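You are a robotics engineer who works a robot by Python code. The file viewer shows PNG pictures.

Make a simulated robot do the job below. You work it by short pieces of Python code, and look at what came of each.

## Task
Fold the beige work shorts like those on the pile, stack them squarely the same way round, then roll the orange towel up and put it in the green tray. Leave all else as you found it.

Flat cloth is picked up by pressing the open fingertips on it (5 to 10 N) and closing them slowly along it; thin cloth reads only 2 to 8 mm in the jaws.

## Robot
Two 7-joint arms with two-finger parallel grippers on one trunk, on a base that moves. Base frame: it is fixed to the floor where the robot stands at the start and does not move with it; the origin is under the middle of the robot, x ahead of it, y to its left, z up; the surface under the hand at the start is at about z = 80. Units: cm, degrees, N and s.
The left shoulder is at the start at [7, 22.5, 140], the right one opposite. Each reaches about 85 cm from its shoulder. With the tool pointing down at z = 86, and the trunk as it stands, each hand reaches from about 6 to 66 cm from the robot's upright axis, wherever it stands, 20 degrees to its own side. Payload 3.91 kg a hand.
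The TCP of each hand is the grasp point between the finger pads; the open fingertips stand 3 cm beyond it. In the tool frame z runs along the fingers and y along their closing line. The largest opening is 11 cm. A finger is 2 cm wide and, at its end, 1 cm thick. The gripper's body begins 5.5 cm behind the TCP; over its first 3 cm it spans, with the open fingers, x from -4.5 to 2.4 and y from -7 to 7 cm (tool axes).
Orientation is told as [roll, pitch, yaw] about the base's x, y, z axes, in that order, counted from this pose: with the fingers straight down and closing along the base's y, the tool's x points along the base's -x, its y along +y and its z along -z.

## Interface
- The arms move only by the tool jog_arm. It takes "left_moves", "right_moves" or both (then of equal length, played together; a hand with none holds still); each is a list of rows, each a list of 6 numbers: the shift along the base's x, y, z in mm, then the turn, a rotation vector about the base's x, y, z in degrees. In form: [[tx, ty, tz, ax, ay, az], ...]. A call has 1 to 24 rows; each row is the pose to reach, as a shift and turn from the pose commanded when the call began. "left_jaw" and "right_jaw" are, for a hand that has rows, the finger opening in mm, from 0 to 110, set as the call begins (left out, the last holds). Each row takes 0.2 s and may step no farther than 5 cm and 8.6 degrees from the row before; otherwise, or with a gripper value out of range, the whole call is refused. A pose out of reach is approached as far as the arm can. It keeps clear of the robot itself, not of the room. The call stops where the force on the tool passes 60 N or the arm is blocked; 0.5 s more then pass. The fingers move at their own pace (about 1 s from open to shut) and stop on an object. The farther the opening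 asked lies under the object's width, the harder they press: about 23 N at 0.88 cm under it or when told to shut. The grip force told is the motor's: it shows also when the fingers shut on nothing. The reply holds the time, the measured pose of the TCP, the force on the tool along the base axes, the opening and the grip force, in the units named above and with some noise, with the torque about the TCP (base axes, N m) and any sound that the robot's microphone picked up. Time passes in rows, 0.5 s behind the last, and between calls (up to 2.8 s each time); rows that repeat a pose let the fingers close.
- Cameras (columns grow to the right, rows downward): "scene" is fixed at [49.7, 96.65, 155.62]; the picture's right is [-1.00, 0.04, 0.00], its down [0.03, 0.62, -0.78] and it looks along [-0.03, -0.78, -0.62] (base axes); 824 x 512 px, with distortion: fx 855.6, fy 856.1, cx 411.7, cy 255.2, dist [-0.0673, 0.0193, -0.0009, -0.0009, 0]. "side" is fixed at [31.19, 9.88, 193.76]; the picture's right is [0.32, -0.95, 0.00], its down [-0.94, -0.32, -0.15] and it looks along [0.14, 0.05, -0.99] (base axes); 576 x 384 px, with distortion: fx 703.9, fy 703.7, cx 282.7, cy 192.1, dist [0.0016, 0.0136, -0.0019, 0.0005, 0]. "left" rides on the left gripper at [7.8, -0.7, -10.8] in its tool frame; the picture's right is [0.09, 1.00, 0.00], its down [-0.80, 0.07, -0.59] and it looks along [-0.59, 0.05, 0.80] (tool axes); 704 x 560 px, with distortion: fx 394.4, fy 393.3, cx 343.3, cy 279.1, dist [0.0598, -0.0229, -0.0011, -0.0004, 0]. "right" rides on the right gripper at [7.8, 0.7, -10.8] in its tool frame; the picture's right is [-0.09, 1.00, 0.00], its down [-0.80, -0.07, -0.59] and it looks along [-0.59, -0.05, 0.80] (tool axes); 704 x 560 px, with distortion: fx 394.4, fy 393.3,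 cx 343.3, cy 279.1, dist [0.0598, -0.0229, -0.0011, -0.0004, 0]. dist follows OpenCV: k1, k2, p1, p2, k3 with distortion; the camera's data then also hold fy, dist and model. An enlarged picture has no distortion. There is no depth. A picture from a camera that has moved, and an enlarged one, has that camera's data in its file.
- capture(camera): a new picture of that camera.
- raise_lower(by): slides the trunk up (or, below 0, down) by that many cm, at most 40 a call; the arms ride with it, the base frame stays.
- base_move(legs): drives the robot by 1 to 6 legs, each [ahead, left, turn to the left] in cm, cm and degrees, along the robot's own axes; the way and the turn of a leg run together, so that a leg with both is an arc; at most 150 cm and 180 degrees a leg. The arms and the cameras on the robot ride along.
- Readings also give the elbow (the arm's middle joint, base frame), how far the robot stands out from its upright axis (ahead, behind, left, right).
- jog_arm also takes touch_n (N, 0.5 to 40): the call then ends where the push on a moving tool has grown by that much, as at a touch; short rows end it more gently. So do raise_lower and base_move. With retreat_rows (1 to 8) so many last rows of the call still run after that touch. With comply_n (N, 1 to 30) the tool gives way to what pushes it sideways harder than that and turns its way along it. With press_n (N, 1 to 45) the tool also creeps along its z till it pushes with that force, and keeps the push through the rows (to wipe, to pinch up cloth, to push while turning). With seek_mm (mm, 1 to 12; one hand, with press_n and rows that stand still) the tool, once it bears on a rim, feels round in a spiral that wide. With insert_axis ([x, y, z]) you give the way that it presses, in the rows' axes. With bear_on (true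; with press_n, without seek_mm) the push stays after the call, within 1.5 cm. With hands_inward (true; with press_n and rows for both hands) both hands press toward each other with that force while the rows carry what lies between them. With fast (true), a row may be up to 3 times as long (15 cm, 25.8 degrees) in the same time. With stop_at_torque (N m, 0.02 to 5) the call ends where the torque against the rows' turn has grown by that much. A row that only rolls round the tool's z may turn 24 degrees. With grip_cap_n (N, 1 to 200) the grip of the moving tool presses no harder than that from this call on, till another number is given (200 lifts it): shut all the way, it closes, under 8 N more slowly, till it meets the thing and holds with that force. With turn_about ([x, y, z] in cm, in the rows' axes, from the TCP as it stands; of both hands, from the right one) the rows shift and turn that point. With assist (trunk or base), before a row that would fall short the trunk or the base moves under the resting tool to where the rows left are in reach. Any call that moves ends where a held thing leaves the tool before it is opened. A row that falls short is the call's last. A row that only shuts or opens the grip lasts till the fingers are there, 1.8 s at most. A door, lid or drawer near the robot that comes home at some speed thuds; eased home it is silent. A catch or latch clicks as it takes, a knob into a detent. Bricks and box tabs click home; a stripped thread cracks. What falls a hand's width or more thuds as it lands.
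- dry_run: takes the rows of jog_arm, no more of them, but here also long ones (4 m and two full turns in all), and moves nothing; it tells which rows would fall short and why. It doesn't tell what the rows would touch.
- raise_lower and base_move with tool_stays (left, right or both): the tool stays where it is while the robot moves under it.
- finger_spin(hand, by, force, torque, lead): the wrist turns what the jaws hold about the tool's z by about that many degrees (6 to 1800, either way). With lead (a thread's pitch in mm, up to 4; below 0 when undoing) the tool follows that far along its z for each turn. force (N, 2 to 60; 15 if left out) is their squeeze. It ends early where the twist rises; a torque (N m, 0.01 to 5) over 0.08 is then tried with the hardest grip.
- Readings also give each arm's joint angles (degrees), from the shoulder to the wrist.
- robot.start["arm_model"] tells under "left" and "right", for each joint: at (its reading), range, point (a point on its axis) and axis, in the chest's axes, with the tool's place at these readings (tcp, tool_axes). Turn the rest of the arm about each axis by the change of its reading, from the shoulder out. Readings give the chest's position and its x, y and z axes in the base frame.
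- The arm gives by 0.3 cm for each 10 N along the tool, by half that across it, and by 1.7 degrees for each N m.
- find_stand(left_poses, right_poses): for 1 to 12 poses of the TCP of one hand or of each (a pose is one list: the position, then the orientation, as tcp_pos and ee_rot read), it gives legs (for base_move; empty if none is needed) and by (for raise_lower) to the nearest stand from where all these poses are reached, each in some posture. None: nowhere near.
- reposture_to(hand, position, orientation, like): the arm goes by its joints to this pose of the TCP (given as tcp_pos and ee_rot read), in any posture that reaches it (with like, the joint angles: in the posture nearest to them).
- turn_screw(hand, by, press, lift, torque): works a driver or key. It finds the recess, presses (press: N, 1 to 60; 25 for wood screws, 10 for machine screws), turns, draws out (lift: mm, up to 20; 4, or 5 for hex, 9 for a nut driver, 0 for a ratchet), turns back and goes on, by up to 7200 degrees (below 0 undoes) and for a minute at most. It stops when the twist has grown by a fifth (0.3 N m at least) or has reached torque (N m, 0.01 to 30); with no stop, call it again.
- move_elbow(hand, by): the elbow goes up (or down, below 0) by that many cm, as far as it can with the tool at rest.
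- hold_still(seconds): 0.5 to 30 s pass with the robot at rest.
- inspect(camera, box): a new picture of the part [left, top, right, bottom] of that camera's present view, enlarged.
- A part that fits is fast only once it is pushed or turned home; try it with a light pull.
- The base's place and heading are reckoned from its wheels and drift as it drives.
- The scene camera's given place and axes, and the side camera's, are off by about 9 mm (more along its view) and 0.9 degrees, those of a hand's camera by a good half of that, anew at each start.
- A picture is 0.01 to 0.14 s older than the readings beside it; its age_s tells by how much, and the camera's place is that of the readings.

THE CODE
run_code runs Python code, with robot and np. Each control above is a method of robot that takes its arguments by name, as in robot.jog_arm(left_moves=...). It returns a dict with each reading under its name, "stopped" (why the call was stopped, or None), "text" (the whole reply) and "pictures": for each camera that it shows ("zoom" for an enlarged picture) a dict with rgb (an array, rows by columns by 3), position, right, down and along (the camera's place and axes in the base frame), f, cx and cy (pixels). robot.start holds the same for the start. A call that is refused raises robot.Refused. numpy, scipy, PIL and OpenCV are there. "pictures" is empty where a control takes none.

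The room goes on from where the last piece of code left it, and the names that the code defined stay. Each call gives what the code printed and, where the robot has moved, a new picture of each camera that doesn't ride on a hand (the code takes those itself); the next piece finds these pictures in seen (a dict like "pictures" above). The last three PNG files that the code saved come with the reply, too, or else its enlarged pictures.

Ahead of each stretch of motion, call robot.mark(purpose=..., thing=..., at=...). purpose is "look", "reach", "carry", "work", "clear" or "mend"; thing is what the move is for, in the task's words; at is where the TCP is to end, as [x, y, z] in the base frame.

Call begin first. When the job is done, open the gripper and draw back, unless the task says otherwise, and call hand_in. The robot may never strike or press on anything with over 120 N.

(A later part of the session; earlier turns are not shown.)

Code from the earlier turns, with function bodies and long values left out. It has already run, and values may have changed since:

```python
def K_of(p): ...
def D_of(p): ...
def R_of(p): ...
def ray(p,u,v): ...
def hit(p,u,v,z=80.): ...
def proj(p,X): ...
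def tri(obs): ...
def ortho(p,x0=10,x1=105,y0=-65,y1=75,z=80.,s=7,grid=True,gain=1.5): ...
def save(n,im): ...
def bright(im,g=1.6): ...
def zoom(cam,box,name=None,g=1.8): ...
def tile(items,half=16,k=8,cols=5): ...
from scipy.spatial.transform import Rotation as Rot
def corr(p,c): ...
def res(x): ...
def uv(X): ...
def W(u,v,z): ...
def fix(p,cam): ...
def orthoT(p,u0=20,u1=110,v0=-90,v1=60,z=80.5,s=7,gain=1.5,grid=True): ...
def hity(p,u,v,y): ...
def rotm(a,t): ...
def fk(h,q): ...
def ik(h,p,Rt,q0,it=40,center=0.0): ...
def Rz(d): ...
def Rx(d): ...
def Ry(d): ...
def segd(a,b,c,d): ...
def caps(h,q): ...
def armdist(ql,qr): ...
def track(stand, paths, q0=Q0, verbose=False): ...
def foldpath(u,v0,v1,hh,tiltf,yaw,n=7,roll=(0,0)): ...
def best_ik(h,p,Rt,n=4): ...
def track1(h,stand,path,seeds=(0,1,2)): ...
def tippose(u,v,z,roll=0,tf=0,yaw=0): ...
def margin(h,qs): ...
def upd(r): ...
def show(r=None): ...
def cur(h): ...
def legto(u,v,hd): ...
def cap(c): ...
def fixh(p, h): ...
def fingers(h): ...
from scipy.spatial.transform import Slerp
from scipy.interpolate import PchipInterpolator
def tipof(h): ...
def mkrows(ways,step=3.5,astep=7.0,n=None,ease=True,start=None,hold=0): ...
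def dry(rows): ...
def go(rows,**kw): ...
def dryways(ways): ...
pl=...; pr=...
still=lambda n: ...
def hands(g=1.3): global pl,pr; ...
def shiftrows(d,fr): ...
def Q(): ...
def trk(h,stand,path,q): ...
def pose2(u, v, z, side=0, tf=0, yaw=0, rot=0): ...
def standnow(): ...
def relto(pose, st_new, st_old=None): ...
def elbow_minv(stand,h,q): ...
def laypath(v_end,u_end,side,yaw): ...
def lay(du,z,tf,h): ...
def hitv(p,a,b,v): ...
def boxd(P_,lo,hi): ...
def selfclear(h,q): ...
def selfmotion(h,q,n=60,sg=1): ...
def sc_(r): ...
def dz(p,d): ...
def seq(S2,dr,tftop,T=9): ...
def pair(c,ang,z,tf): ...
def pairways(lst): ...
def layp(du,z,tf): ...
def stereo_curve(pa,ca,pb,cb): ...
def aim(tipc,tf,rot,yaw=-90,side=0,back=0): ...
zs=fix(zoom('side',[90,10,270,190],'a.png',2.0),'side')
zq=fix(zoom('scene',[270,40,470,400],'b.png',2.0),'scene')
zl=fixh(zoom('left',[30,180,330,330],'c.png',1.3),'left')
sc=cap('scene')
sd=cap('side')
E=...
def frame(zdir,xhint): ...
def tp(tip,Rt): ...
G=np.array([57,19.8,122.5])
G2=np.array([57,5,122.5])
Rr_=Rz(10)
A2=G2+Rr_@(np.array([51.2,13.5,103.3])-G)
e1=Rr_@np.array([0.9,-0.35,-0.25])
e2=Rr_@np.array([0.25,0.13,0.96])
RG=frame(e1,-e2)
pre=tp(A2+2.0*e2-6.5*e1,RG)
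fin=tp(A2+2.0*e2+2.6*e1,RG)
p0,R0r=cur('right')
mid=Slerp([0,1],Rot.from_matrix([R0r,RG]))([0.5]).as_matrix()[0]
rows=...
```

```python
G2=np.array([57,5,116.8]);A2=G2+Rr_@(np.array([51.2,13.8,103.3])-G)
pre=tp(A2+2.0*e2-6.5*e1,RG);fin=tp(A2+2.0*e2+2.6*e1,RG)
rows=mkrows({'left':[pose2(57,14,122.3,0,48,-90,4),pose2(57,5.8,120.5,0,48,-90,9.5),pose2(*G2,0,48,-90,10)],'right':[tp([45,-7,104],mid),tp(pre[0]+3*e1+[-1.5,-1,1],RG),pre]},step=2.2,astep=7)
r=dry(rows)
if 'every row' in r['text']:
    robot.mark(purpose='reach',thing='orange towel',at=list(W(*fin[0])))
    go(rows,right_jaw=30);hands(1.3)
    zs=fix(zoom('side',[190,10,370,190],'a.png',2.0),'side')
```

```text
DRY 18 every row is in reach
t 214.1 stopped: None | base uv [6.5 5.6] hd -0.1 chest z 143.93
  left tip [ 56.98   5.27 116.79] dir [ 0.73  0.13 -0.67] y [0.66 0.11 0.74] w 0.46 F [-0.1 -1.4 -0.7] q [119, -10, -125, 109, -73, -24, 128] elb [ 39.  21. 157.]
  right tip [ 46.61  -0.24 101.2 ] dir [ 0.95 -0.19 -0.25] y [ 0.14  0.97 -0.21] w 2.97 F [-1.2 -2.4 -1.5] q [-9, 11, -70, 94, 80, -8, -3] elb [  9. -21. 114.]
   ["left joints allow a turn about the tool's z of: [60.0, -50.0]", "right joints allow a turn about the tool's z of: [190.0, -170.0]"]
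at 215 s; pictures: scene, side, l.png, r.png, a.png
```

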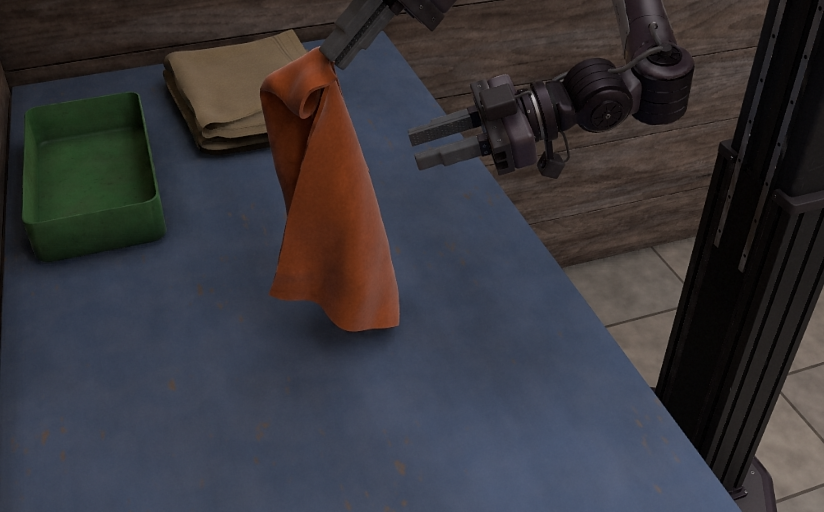

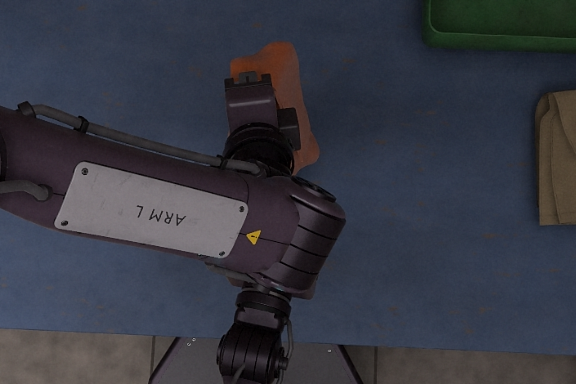

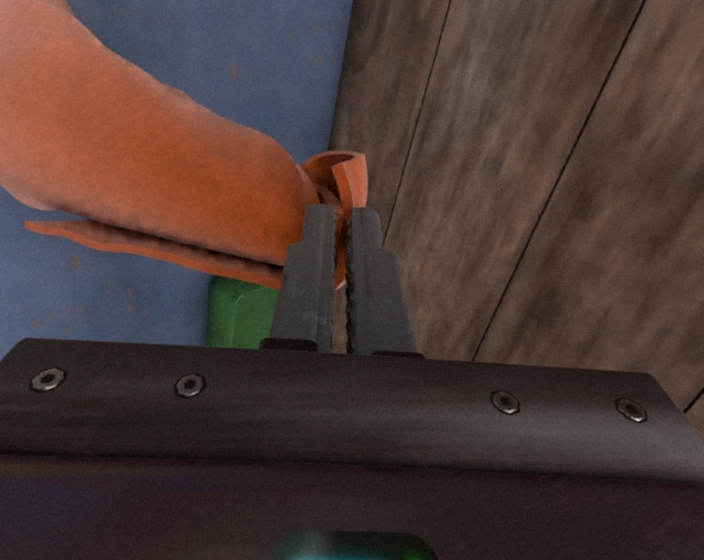

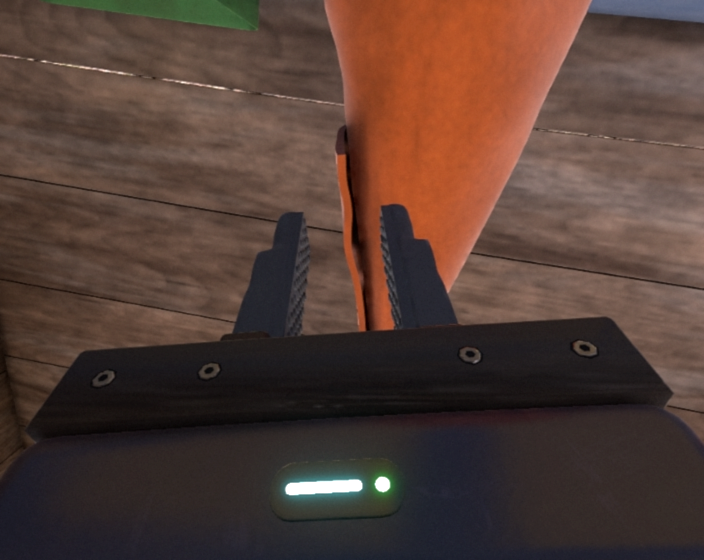

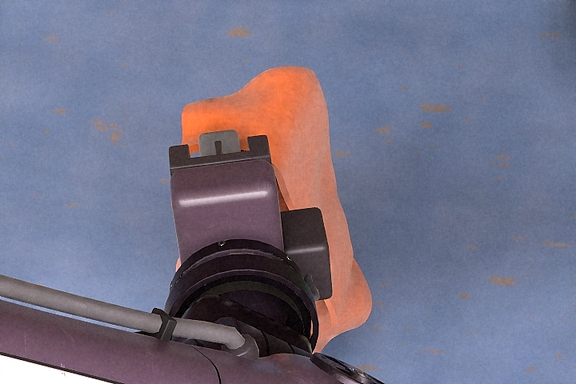

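```python
p,Rt=cur('right');tipR=tipof('right')
for i in range(3):
    pl=fixh(cap('left'),'left');pr=fixh(cap('right'),'right')
    m=(pl['rgb'][200:260,:120,0].astype(int)-pl['rgb'][200:260,:120,2]>30);ys,xs=np.nonzero(m[15:]);k=xs.argmin();print(xs[k],ys[k]+215)
zr=fixh(zoom('right',[270,100,430,260],'a.png',1.5),'right');zl=fixh(zoom('left',[0,160,200,300],'b.png',1.4),'left')
X,e=tri([(pl,25,226),(pr,341,156)]);print(uv(X).round(1),np.round(e,2),'in tool',(Rt.T@(uv(X)-tipR)).round(1))
E=stereo_curve(pl,[(25,226),(60,232),(100,245),(150,255),(200,265)],pr,[(341,156),(345,190),(348,240),(355,270),(361,300),(363,330)]);print(E.round(1));print(((E[:,:3]-tipR)@Rt).round(1))
```

```text
29 228
29 228
29 228
[51.2 -1.2 98.5] [0.02 0.02] in tool [1.3 0.3 5.2]
[[ 51.2  -1.2  98.5   0. ]
 [ 52.4  -0.9 100.4   0. ]
 [ 53.1  -0.3 103.9   0. ]
 [ 53.8   0.9 107.9   0. ]
 [ 55.1   1.1 110.1   0. ]]
[[  1.3   0.3   5.2]
 [ -0.7   0.3   5.8]
 [ -4.4   0.3   5.4]
 [ -8.5   0.7   4.9]
 [-11.    0.6   5.5]]
at 215 s; pictures: a.png, b.png
```

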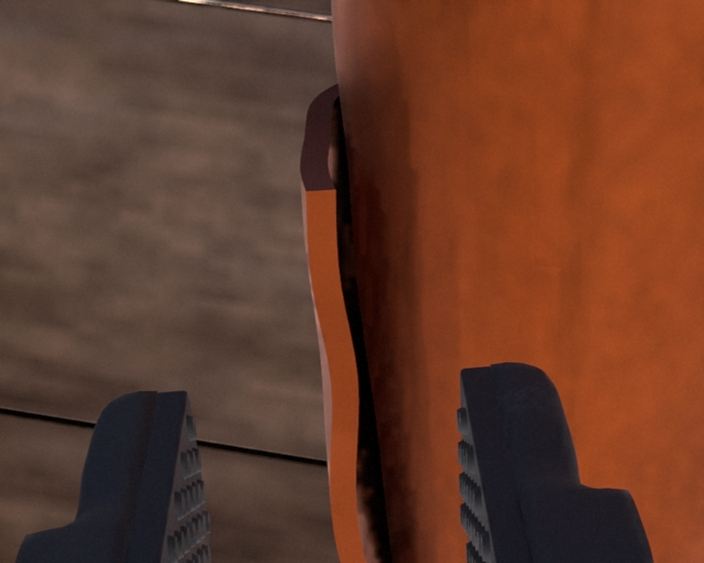

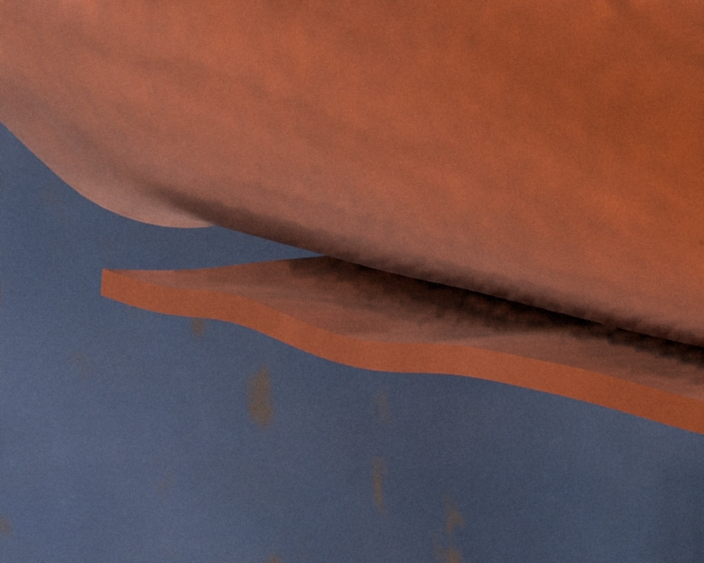

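```python
hands(1.0)
ps=cap('scene'); pd=cap('side')
print(cur('left'),cur('right'))
```

```text
(array([ 54.78535197,   4.8915549 , 118.8       ]), array([[-0.16848912,  0.6597829 ,  0.73232366],
       [ 0.98570197,  0.11146291,  0.12636317],
       [ 0.00174533,  0.74314369, -0.66912959]])) (array([ 43.76697794,   0.33322914, 101.96      ]), array([[-0.28479596,  0.13820631,  0.94857276],
       [-0.1611298 ,  0.96857013, -0.18949693],
       [-0.94494891, -0.2068113 , -0.25357571]]))
at 215 s; pictures: l.png, r.png
```

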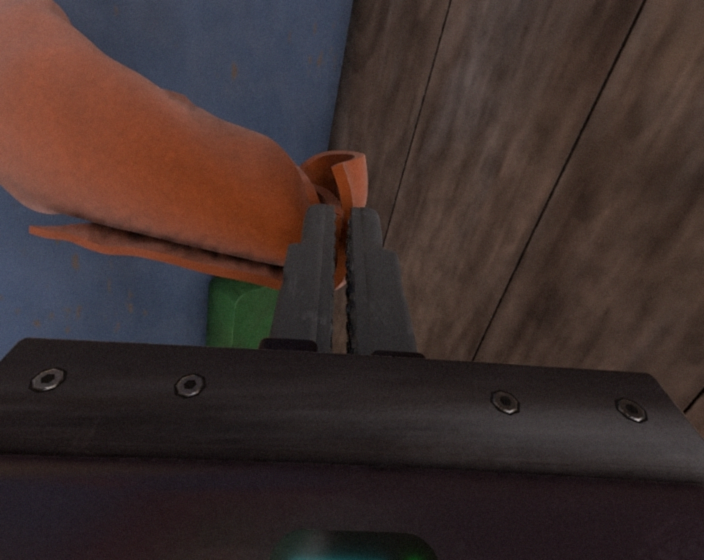

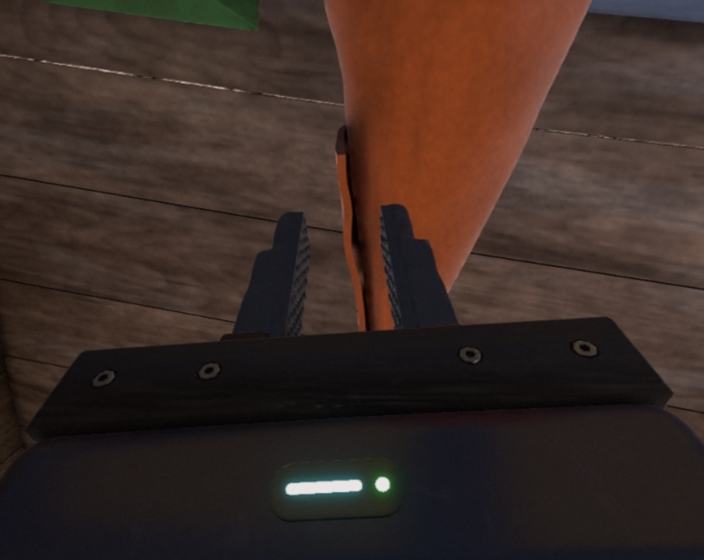

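```python
save('s.png',bright(ps['rgb'],1.3)); save('d.png',bright(pd['rgb'],1.3))
z=zoom('scene',[220,80,620,420],'z.png',1.3)
```

```text
at 215 s; pictures: s.png, d.png, z.png
```

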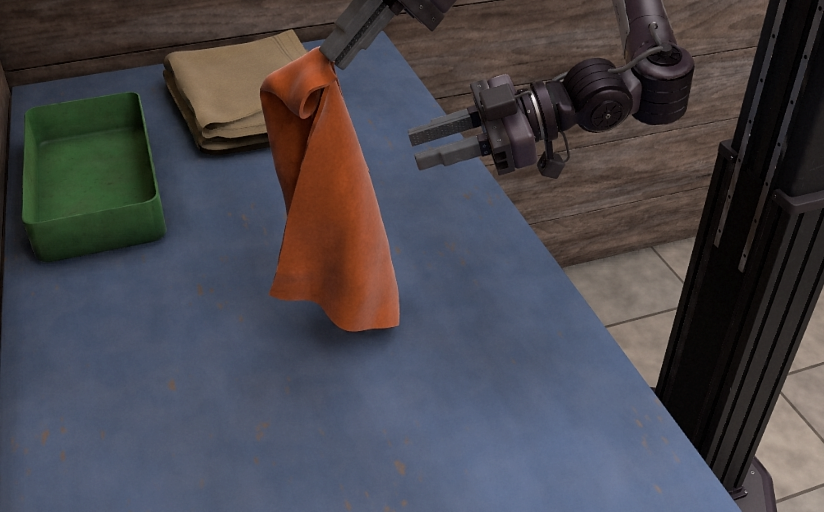

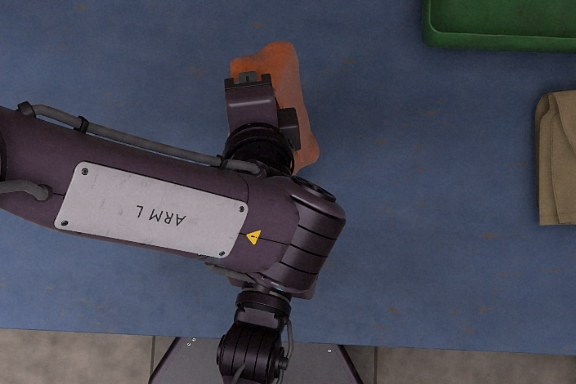

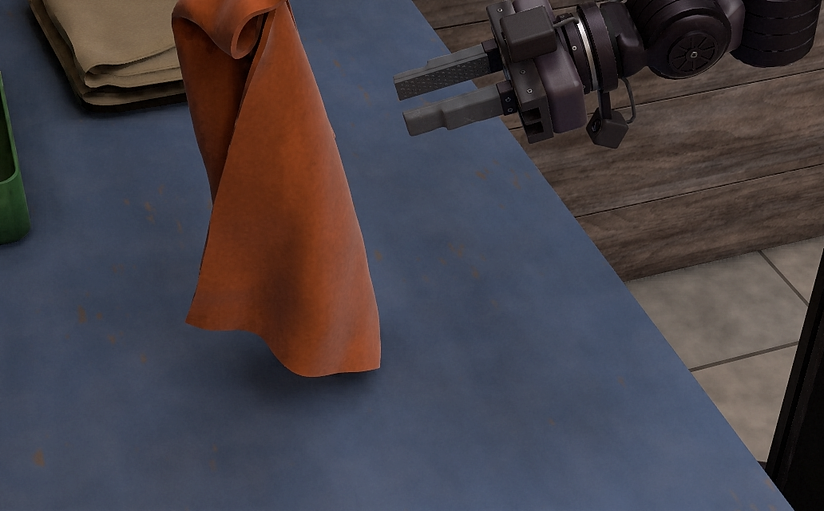

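```python
p0,R_=cur('right')
w1=(p0+R_@np.array([-0.4,-0.7,3.8]),R_); w2=(p0+R_@np.array([-0.5,-0.7,7.8]),R_)
rows=mkrows({'right':[w1,w2]},step=1.8)
dry(rows)
robot.mark(purpose='reach',thing='orange towel',at=list(map(float,W(*w2[0]))))
r=go(rows)
hands(1.2)
z=zoom('scene',[220,20,520,360],'z.png',1.3)
```

```text
DRY 6 every row is in reach
t 216.6 stopped: None | base uv [6.5 5.6] hd -0.1 chest z 143.97
  left tip [ 57.01   5.23 116.8 ] dir [ 0.73  0.13 -0.67] y [0.66 0.11 0.74] w 0.46 F [-0.5 -1.4 -0.6] q [119, -10, -125, 109, -73, -24, 128] elb [ 39.  21. 157.]
  right tip [54.04 -2.29 99.82] dir [ 0.95 -0.19 -0.25] y [ 0.14  0.97 -0.21] w 2.97 F [-0.5 -1.8 -3.8] q [-7, 9, -56, 89, 66, -9, -2] elb [ 11. -20. 114.]
   ["right joints allow a turn about the tool's z of: [130.0, -180.0]"]
at 218 s; pictures: scene, side, l.png, r.png, z.png
```

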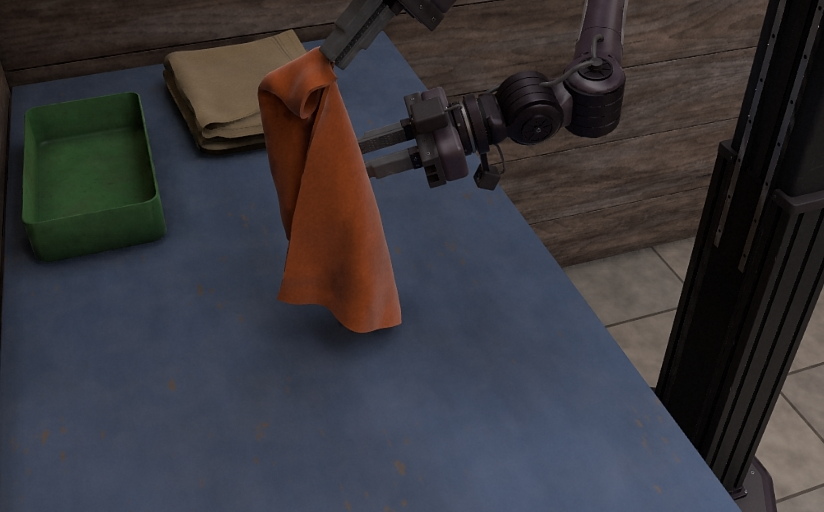

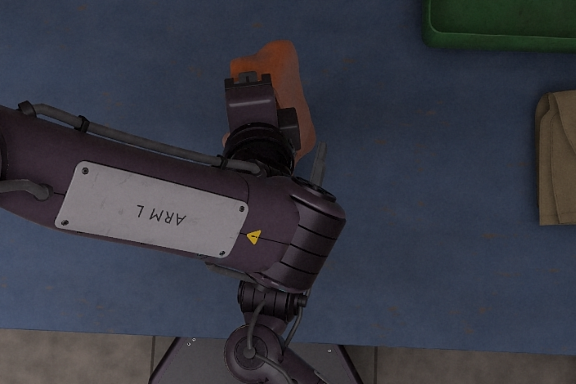

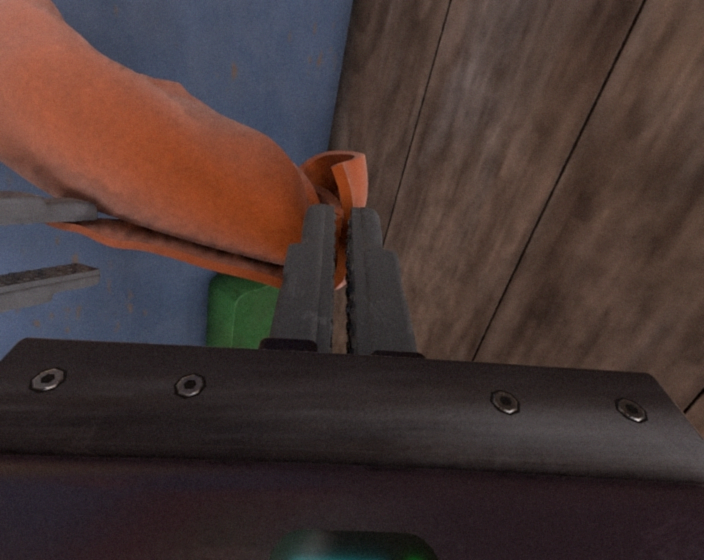

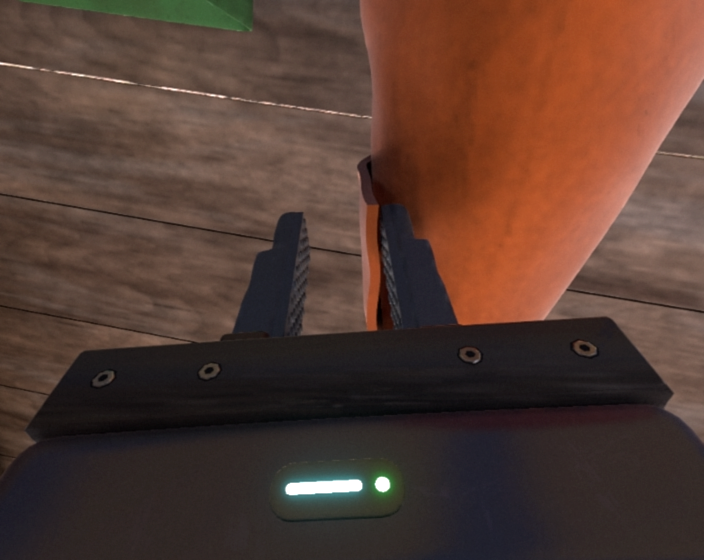

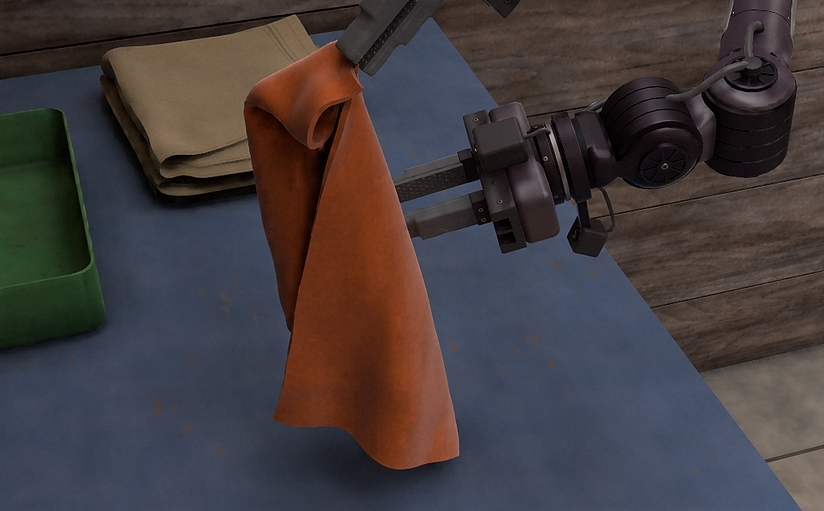

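```python
zl=zoom('left',[0,160,160,320],'zl.png',1.3)
zr=zoom('right',[270,120,470,340],'zr.png',1.6)
A=tri([(pl,50,224),(pr,361,162)]);print(A)
A=A[0] if isinstance(A,tuple) else A
p0,R_=cur('right');print(uv(A),R_.T@(uv(A)-tipof('right')))
```

```text
(array([51.21814434, 13.34550835, 96.87940886]), [0.19170958010343692, 0.19170958010344047])
[52.89929673 -1.75080214 96.87940886] [ 3.01680226  0.97108897 -0.44240936]
at 218 s; pictures: zl.png, zr.png
```

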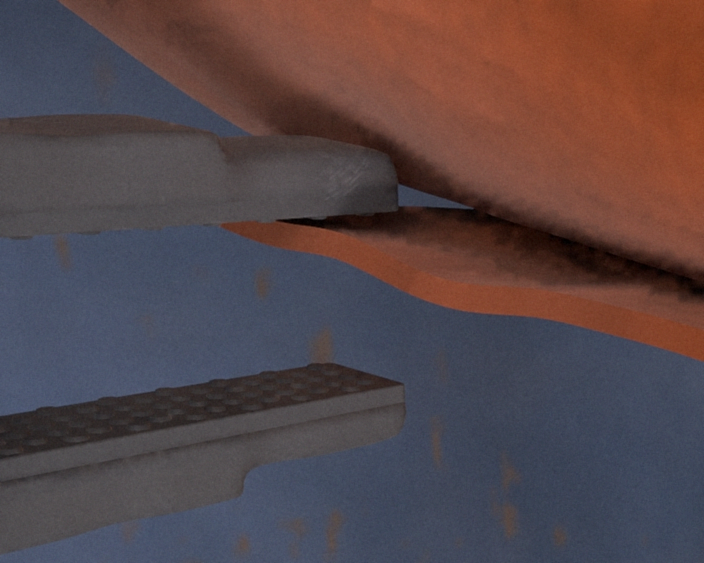

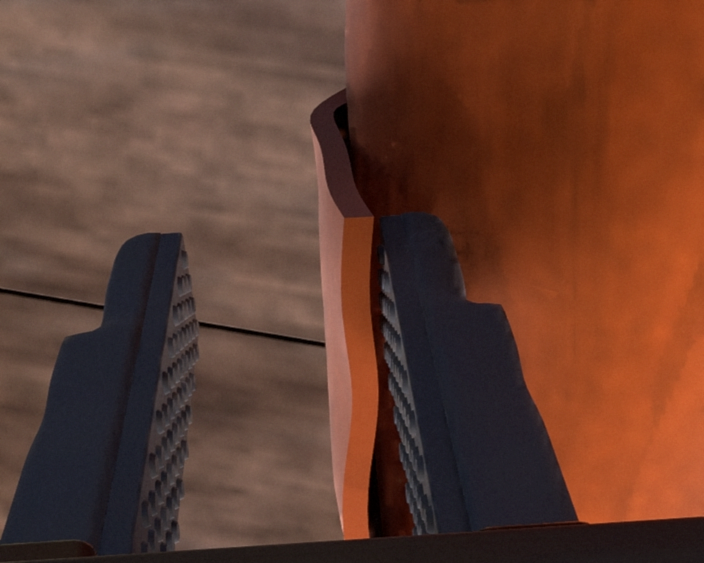

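```python
A=tri([(fixh(zl,'left'),222,226),(fixh(zr,'right'),358,217)]);print(A)
A=A[0]
print(uv(A),R_.T@(uv(A)-tipof('right')))
T=tri([(fixh(zl,'left'),398,212),(fixh(zr,'right'),384,215)]);print(T, R_.T@(uv(T[0])-tipof('right')))
```

```text
(array([50.43968295, 13.81968361, 98.24074634]), [0.17638732993525655, 0.17638732993525622])
[52.28756563 -1.07505856 98.24074634] [ 1.79625182  1.26015086 -1.4963467 ]
(array([52.94806557, 14.72125693, 98.67797824]), [0.2785628169712571, 0.27856281697125235]) [0.60003825 1.68506321 0.8878748 ]
at 218 s; pictures: none, as the robot has not moved
```

```python
p0,R_=cur('right')
d=R_@np.array([0.2,0.7,0.3])
robot.mark(purpose='reach',thing='orange towel',at=list(map(float,W(*(p0+d)))))
r=go({'right_moves':shiftrows(d,[0.3,0.7,1,1,1])},right_jaw=0)
hands(1.2)
z=zoom('scene',[220,20,520,360],'z.png',1.3)
```

```text
t 219.0 stopped: None | base uv [6.5 5.6] hd -0.1 chest z 143.97
  left tip [ 57.02   5.23 116.8 ] dir [ 0.73  0.13 -0.67] y [0.66 0.11 0.74] w 0.46 F [-0.6 -1.5 -0.6] q [119, -10, -125, 109, -73, -24, 128] elb [ 39.  21. 157.]
  right tip [54.34 -1.73 99.41] dir [ 0.95 -0.19 -0.25] y [ 0.14  0.97 -0.21] w 0.3 F [-0.6 -2.5 -1.6] q [-6, 7, -56, 87, 66, -8, -1] elb [ 11. -19. 114.]
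   ["right joints allow a turn about the tool's z of: [120.0, -180.0]"]
at 221 s; pictures: scene, side, l.png, r.png, z.png
```

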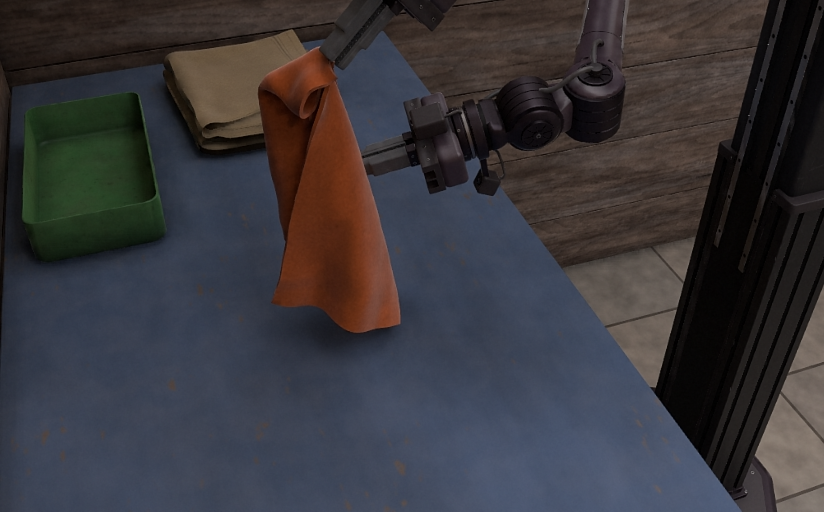

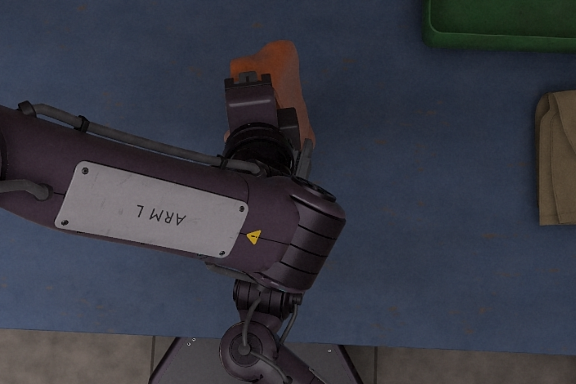

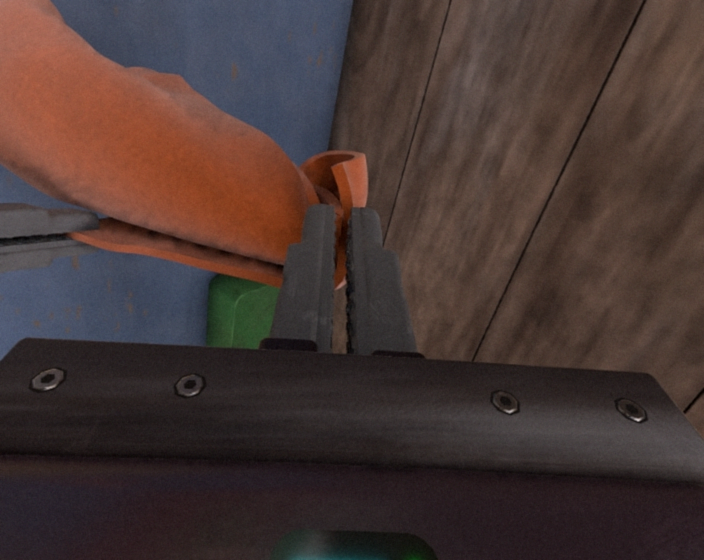

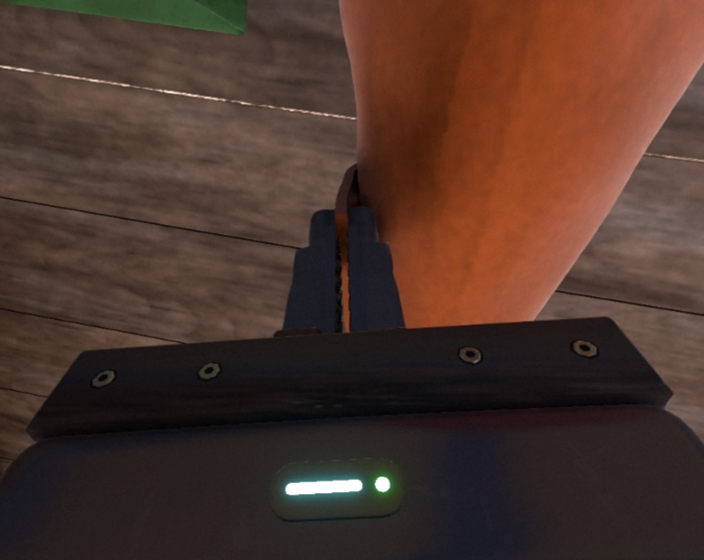

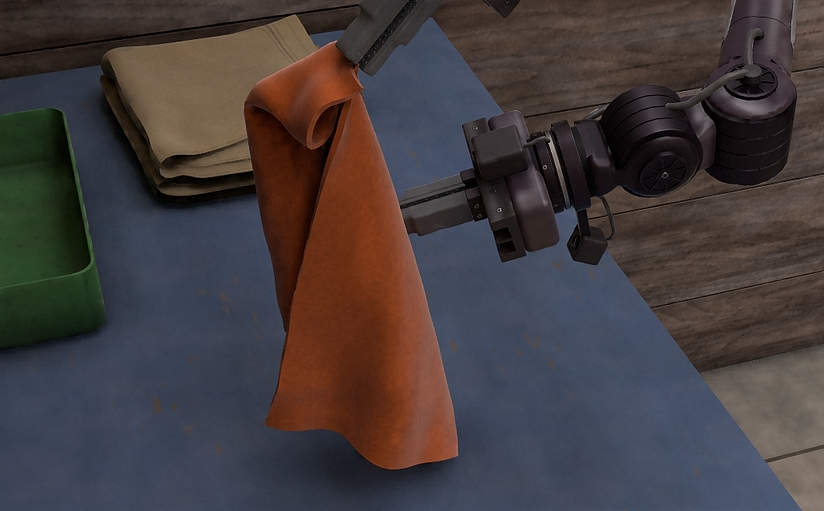

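```python
def pairR(c,phi,pitch,psi,sep):
    Rp=Rz(psi)@Ry(pitch)@Rx(phi); f=Rp[:,0]; e=Rp[:,1]
    L=np.column_stack([e,np.cross(f,e),f]); Rr=np.column_stack([-e,np.cross(f,-e),f])
    c=np.array(c,float)
    return {'left':tp(c+e*sep/2,L),'right':tp(c-e*sep/2,Rr)}
print(Ry(20)@np.array([1,0,0]), Rx(30)@np.array([0,1,0]))
for h in('left','right'):
    print(h,[ (j['range']) for j in robot.start['arm_model'][h]['joints']] if 'joints' in robot.start['arm_model'][h] else robot.start['arm_model'][h])
```

```text
[ 0.93969262  0.         -0.34202014] [0.        0.8660254 0.5      ]
left {'at': [90.47, 77.12, -110.64, 111.86, -70.97, -7.51, 123.49], 'range': [[-66.0, 170.0], [-23.0, 147.0], [-147.0, 147.0], [2.0, 144.0], [-84.0, 84.0], [-115.0, 115.0], [-172.0, 172.0]], 'point': [[6.57, 15.25, 0.07], [6.57, 22.25, 0.08], [8.57, 31.02, 0.12], [15.09, 51.08, -0.48], [38.05, 36.89, -9.83], [37.57, 36.1, -17.27], [37.61, 36.12, -22.77]], 'axis': [[0.0, -1.0, -0.0018], [-0.0113, -0.0018, 0.9999], [-0.2229, -0.9748, -0.0042], [-0.333, 0.0802, -0.9395], [-0.548, -0.8273, 0.1236], [-0.834, 0.5518, -0.0043], [-0.0075, -0.0037, 1.0]], 'slides': [False, False, False, False, False, False, False], 'tcp': [37.71, 36.17, -36.27], 'tool_axes': [[-1.0, 0.0, -0.0075], [0.0, 1.0, 0.0037], [0.0075, 0.0037, -1.0]]}
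right {'at': [5.28, -1.81, -26.24, 95.42, 3.48, -100.91, 22.93], 'range': [[-66.0, 170.0], [-23.0, 147.0], [-147.0, 147.0], [2.0, 144.0], [-84.0, 84.0], [-115.0, 115.0], [-172.0, 172.0]], 'point': [[6.57, -15.75, 0.01], [6.57, -22.75, 0.0], [7.42, -22.45, -8.95], [11.2, -20.86, -29.65], [36.6, -8.27, -26.09], [43.38, -5.41, -24.64], [43.41, -5.4, -30.14]], 'axis': [[0.0, -1.0, -0.0018], [-0.9955, 0.0002, -0.0952], [0.0951, 0.0334, -0.9949], [0.4428, -0.8965, 0.0122], [0.179, 0.075, -0.981], [0.3888, -0.9213, 0.0005], [0.0047, 0.0015, -1.0]], 'slides': [False, False, False, False, False, False, False], 'tcp': [43.47, -5.38, -43.63], 'tool_axes': [[-1.0, 0.0009, -0.0047], [0.0009, 1.0, 0.0015], [0.0047, 0.0015, -1.0]]}
at 221 s; pictures: none, as the robot has not moved
```

```python
def densify(h,ways,n=6):
    s=cur(h);ps=np.array([s[0]]+[a[0] for a in ways]);Rs=Rot.from_matrix([s[1]]+[a[1] for a in ways])
    t=np.arange(len(ps));ts=np.linspace(0,t[-1],n*t[-1]+1)[1:]
    return list(zip(PchipInterpolator(t,ps)(ts),Slerp(t,Rs)(ts).as_matrix()))
def segd(a,b,c,d):
    t=np.linspace(0,1,9)[:,None];P=a+(b-a)*t;Qq=c+(d-c)*t
    return np.linalg.norm(P[:,None]-Qq[None],axis=2).min()
def armgap(ql,qr):
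    return min(segd(a,b,c,d)-r1-r2 for a,b,r1 in caps('left',ql) for c,d,r2 in caps('right',qr))
def evalpair(lst,stand=None,n=5,verbose=True):
    w=pairways(lst);st=stand or standnow();o={}
    for h in w: o[h]=trk(h,st,densify(h,w[h],n),Q()[h])
    if verbose:
        print('err',round(o['left'][0],2),round(o['right'][0],2))
        for i in range(n-1,len(o['left'][1]),n):
            ql,qr=o['left'][1][i],o['right'][1][i]
            print('  ',ql.round().astype(int),qr.round().astype(int),'gap %.1f'%armgap(ql,qr),np.round(selfclear('left',ql),1),np.round(selfclear('right',qr),1))
    return o
for pitch in (20,35):
  lst=[pairR((57,3,113),35,35,0,19),pairR((59,4,117),0,35,0,19),pairR((60,5,118),-40,(35+pitch)/2,0,19),pairR((60,5,118),-78,pitch,0,19)]
  evalpair(lst)
  dryways(pairways(lst))
```

```text
err 0.05 0.05
   [ 103   18 -117  117  -72  -53   65] [ -6  23 -50 123  57 -49 -60] gap 9.0 [15.8 14.3] [ 1.9 14.7]
   [ 77  34 -92 120 -78 -68  79] [ 19  32 -58 125  60 -72 -86] gap 9.1 [16.3 13.4] [ 8.5 14.5]
   [  82   35 -117  122  -22  -82   85] [ 45  41 -71 124  22 -79 -77] gap 9.0 [13.3 13.8] [14.4 13.4]
   [  83   15 -132  111   -1  -90  119] [ 67  35 -84 120  -9 -85 -74] gap 8.3 [11.9 15.5] [15.9 12.7]
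DRY every row is in reach
err 0.05 0.05
   [ 103   18 -117  117  -72  -53   65] [ -6  23 -50 123  57 -49 -60] gap 9.0 [15.8 14.3] [ 1.9 14.7]
   [ 77  34 -92 120 -78 -68  79] [ 19  32 -58 125  60 -72 -87] gap 9.1 [16.3 13.4] [ 8.4 14.6]
   [ 59  42 -88 124 -33 -80  71] [ 30  29 -49 121  12 -83 -87] gap 9.0 [13.8 12.9] [14.4 13.8]
   [  61   32 -100  118   -7  -86   94] [ 38  18 -45 113 -25 -89 -96] gap 8.9 [11.4 14.2] [15.9 14.1]
DRY left hand would fall short: row 4 (row 4: joint 5, 7 at its end (1 is at the shoulder); short by 2.9 cm and 17.0 degrees; another posture of the arm reaches the last pose; with assist the robot looks for a place from which the rows are in reach)
at 221 s; pictures: scene, side
```

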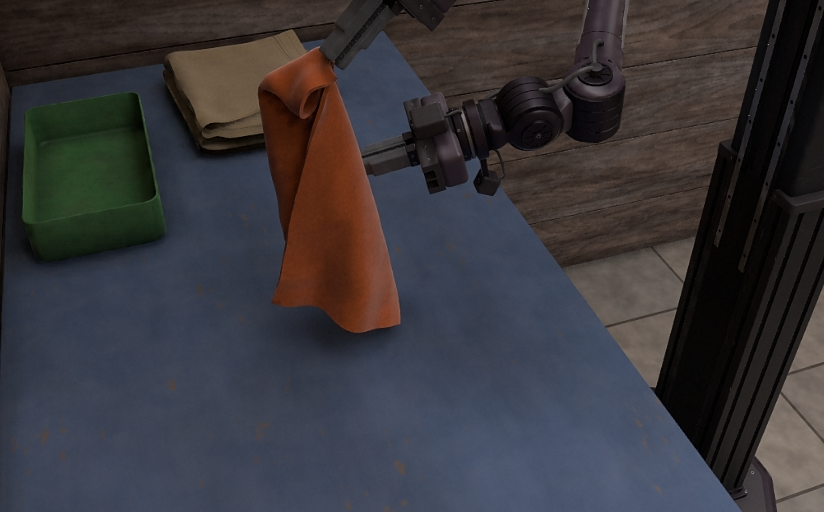

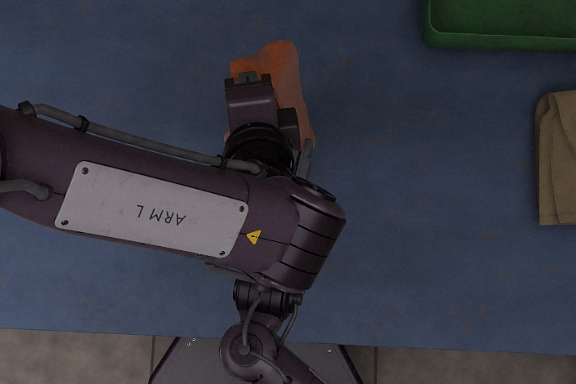

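```python
e0=pairR((59,3,121),0,35,0,19)
m0=pairR((57.5,1.5,113.5),35,28,0,19)
lt=tipof('left'); ltip_end=e0['left'][0]+3*e0['left'][1][:,2]
Lmid=Slerp([0,1],Rot.from_matrix([cur('left')[1],e0['left'][1]]))(0.5).as_matrix()
m0['left']=tp((lt+ltip_end)/2,Lmid)
print(np.linalg.norm((lt+ltip_end)/2-(m0['right'][0]+3*m0['right'][1][:,2])))
lst=[m0,e0]
evalpair(lst)
w=pairways(lst)
dl=densify('left',w['left'],6);dr=densify('right',w['right'],6)
print(np.round([np.linalg.norm(a[0]+3*a[1][:,2]-b[0]-3*b[1][:,2]) for a,b in zip(dl,dr)],1))
rows=mkrows(w,step=2.5,astep=6.5)
r=dry(rows)
```

```text
18.524688705836176
err 0.02 0.04
   [ 111    7 -118  116  -80  -39  117] [ -8  27 -49 121  52 -40 -52] gap 8.2 [13.2 17.2] [ 3.7 15.1]
   [ 107   23 -113  123  -77  -50  102] [ 26  37 -59 129  56 -80 -80] gap 9.0 [14.3 16.2] [10.1 13.5]
[18.7 18.7 18.7 18.7 18.7 18.5 18.3 18.1 18.1 18.2 18.5 19. ]
DRY 15 every row is in reach
at 221 s; pictures: scene, side
```

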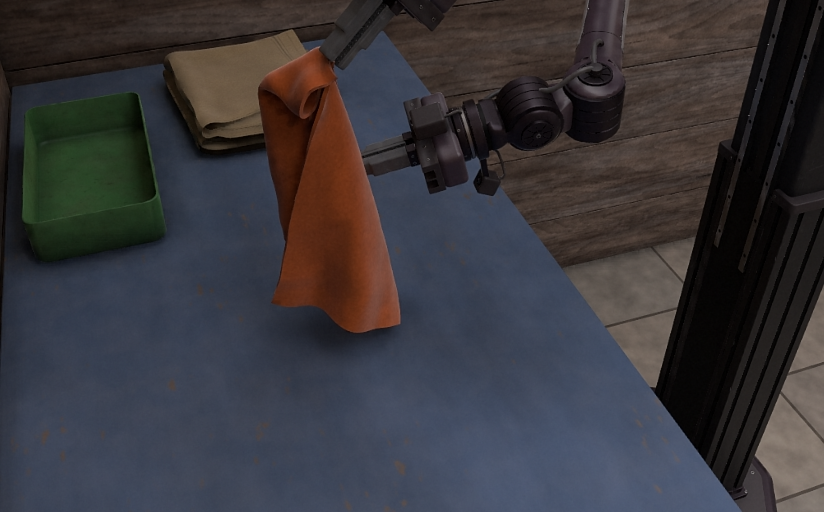

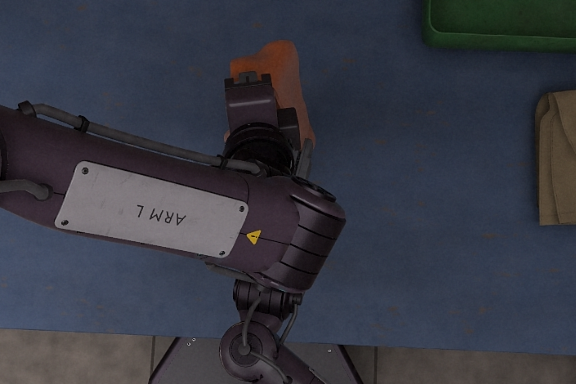

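```python
robot.mark(purpose='work',thing='orange towel',at=list(map(float,W(*e0['right'][0]))))
r=go(rows)
hands(1.2)
z=zoom('scene',[150,0,560,400],'z.png',1.3)
```

```text
t 224.2 stopped: None | base uv [6.5 5.6] hd -0.1 chest z 143.96
  left tip [ 58.98  12.53 120.99] dir [ 0.82  0.   -0.57] y [0.57 0.   0.82] w 0.46 F [-0.  -0.8 -0.6] q [126, 9, -131, 125, -63, -40, 114] elb [ 38.  31. 160.]
  right tip [ 59.1   -6.59 120.96] dir [ 0.82  0.   -0.57] y [-0.58  0.   -0.82] w 0.3 F [-0.8 -1.6 -1.8] q [25, 35, -57, 129, 58, -80, -84] elb [ 25. -33. 121.]
   ["left joints allow a turn about the tool's z of: [120.0, -70.0]", "right joints allow a turn about the tool's z of: [280.0, -210.0]"]
at 226 s; pictures: scene, side, l.png, r.png, z.png
```

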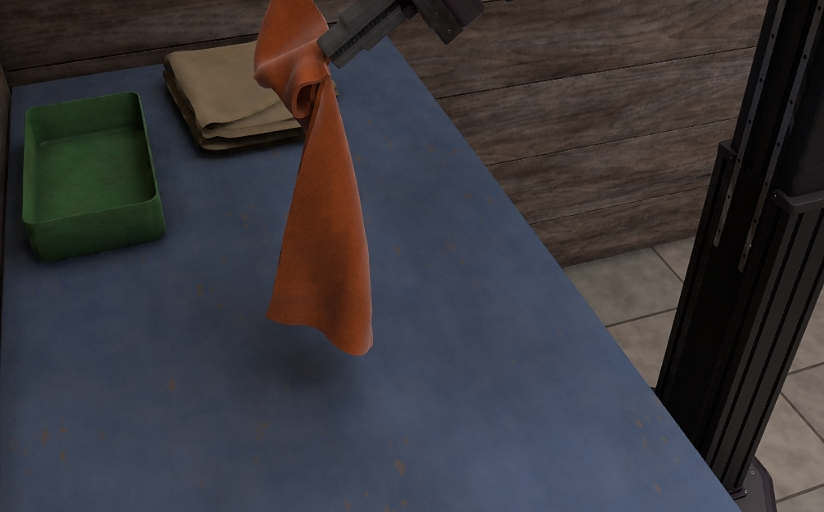

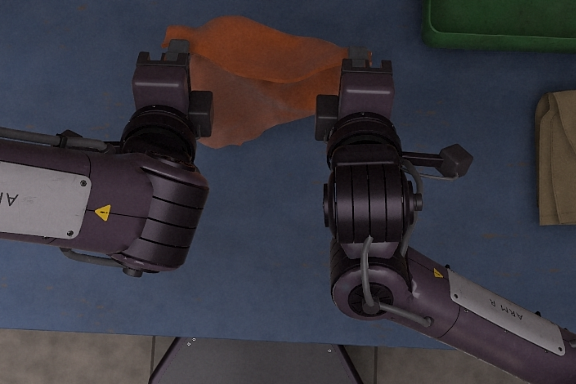

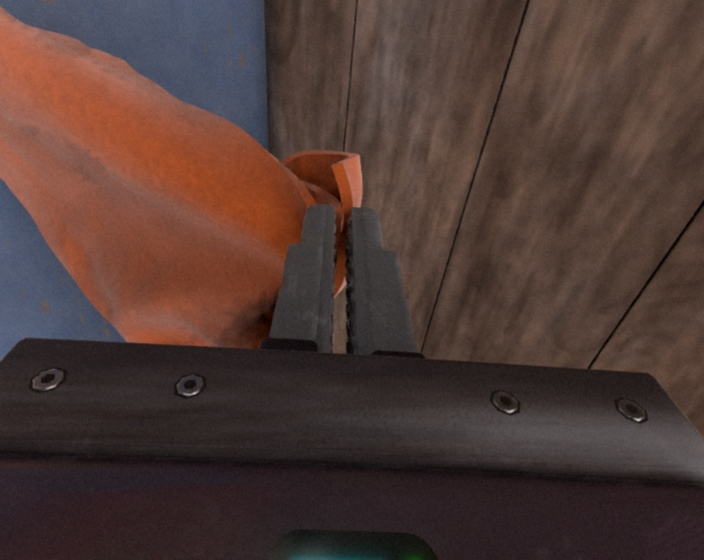

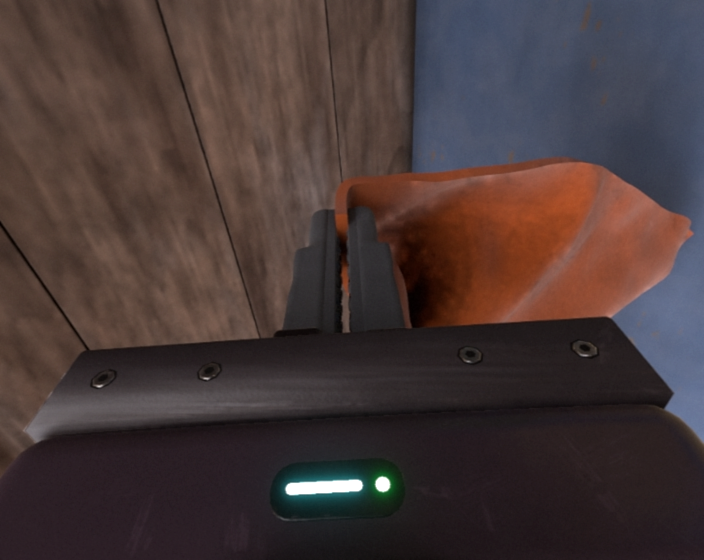

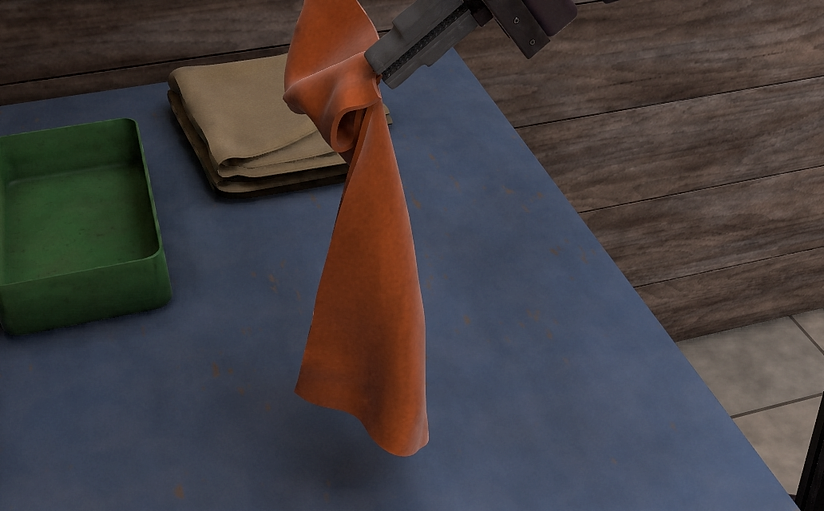

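```python
for (c,phi,pitch,psi) in [((61,4,120),-75,20,0),((63,4,120),-75,20,-10),((63,4,120),-70,25,-15),((61,4,120),-65,20,0)]:
    lst=[pairR((np.array(c)+[59,3,121])/2,phi/2,(35+pitch)/2,psi/2,19),pairR(c,phi,pitch,psi,19)]
    print(c,phi,pitch,psi);evalpair(lst)
    dry(mkrows(pairways(lst),step=2.5,astep=6.5))
zl=zoom('left',[250,120,430,300],'zl.png',1.3)
z=zoom('scene',[240,10,380,150],'z.png',1.4)
```

```text
(61, 4, 120) -75 20 0
err 0.66 0.05
   [ 107    0 -132  118  -81  -58  169] [ 37  40 -58 127  16 -80 -77] gap 6.6 [10.5 18.7] [14.5 13.4]
   [  81   19 -121  111  -23  -90  128] [ 62  37 -75 121 -13 -84 -74] gap 7.9 [13.2 16.1] [16.6 12.8]
DRY 14 left hand would fall short: row 9, 10, 11, 12 (row 9: joint 5, 7 at its end (1 is at the shoulder); short by 1.0 cm and 6.0 degrees; another posture of the arm reaches the last pose; with assist the robot looks for a place from which the rows are in reach)
(63, 4, 120) -75 20 -10
err 0.04 0.05
   [  88   36 -116  123  -29  -74   85] [ 47  41 -67 125  17 -85 -69] gap 9.0 [14.8 14.4] [15.2 12.3]
   [  90   19 -142  111   34  -75   86] [ 63  30 -75 114 -15 -93 -70] gap 9.0 [14.1 14.4] [17.7 11.7]
DRY 13 every row is in reach
(63, 4, 120) -70 25 -15
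err 0.04 0.05
   [  86   41 -112  124  -25  -69   73] [ 45  39 -65 124  17 -89 -67] gap 9.0 [15.4 13.9] [15.1 11.8]
   [  59   41 -107  115   36  -58   41] [ 57  26 -68 112 -11 -98 -73] gap 9.0 [12.3 13.1] [17.8 11.5]
DRY 12 every row is in reach
(61, 4, 120) -65 20 0
err 0.27 0.05
   [ 107    3 -131  119  -81  -59  161] [ 37  42 -60 127  20 -79 -74] gap 7.1 [11.  18.5] [14.3 13.2]
   [  83   21 -122  113  -27  -89  122] [ 63  40 -78 123  -5 -82 -69] gap 8.2 [13.4 15.8] [16.4 12.6]
DRY 12 left hand would fall short: row 8, 9, 10, 11 (row 8: joint 5, 7 at its end (1 is at the shoulder); short by 0.5 cm and 3.0 degrees; another posture of the arm reaches the last pose; with assist the robot looks for a place from which the rows are in reach)
at 230 s; pictures: scene, side, zl.png, z.png
```

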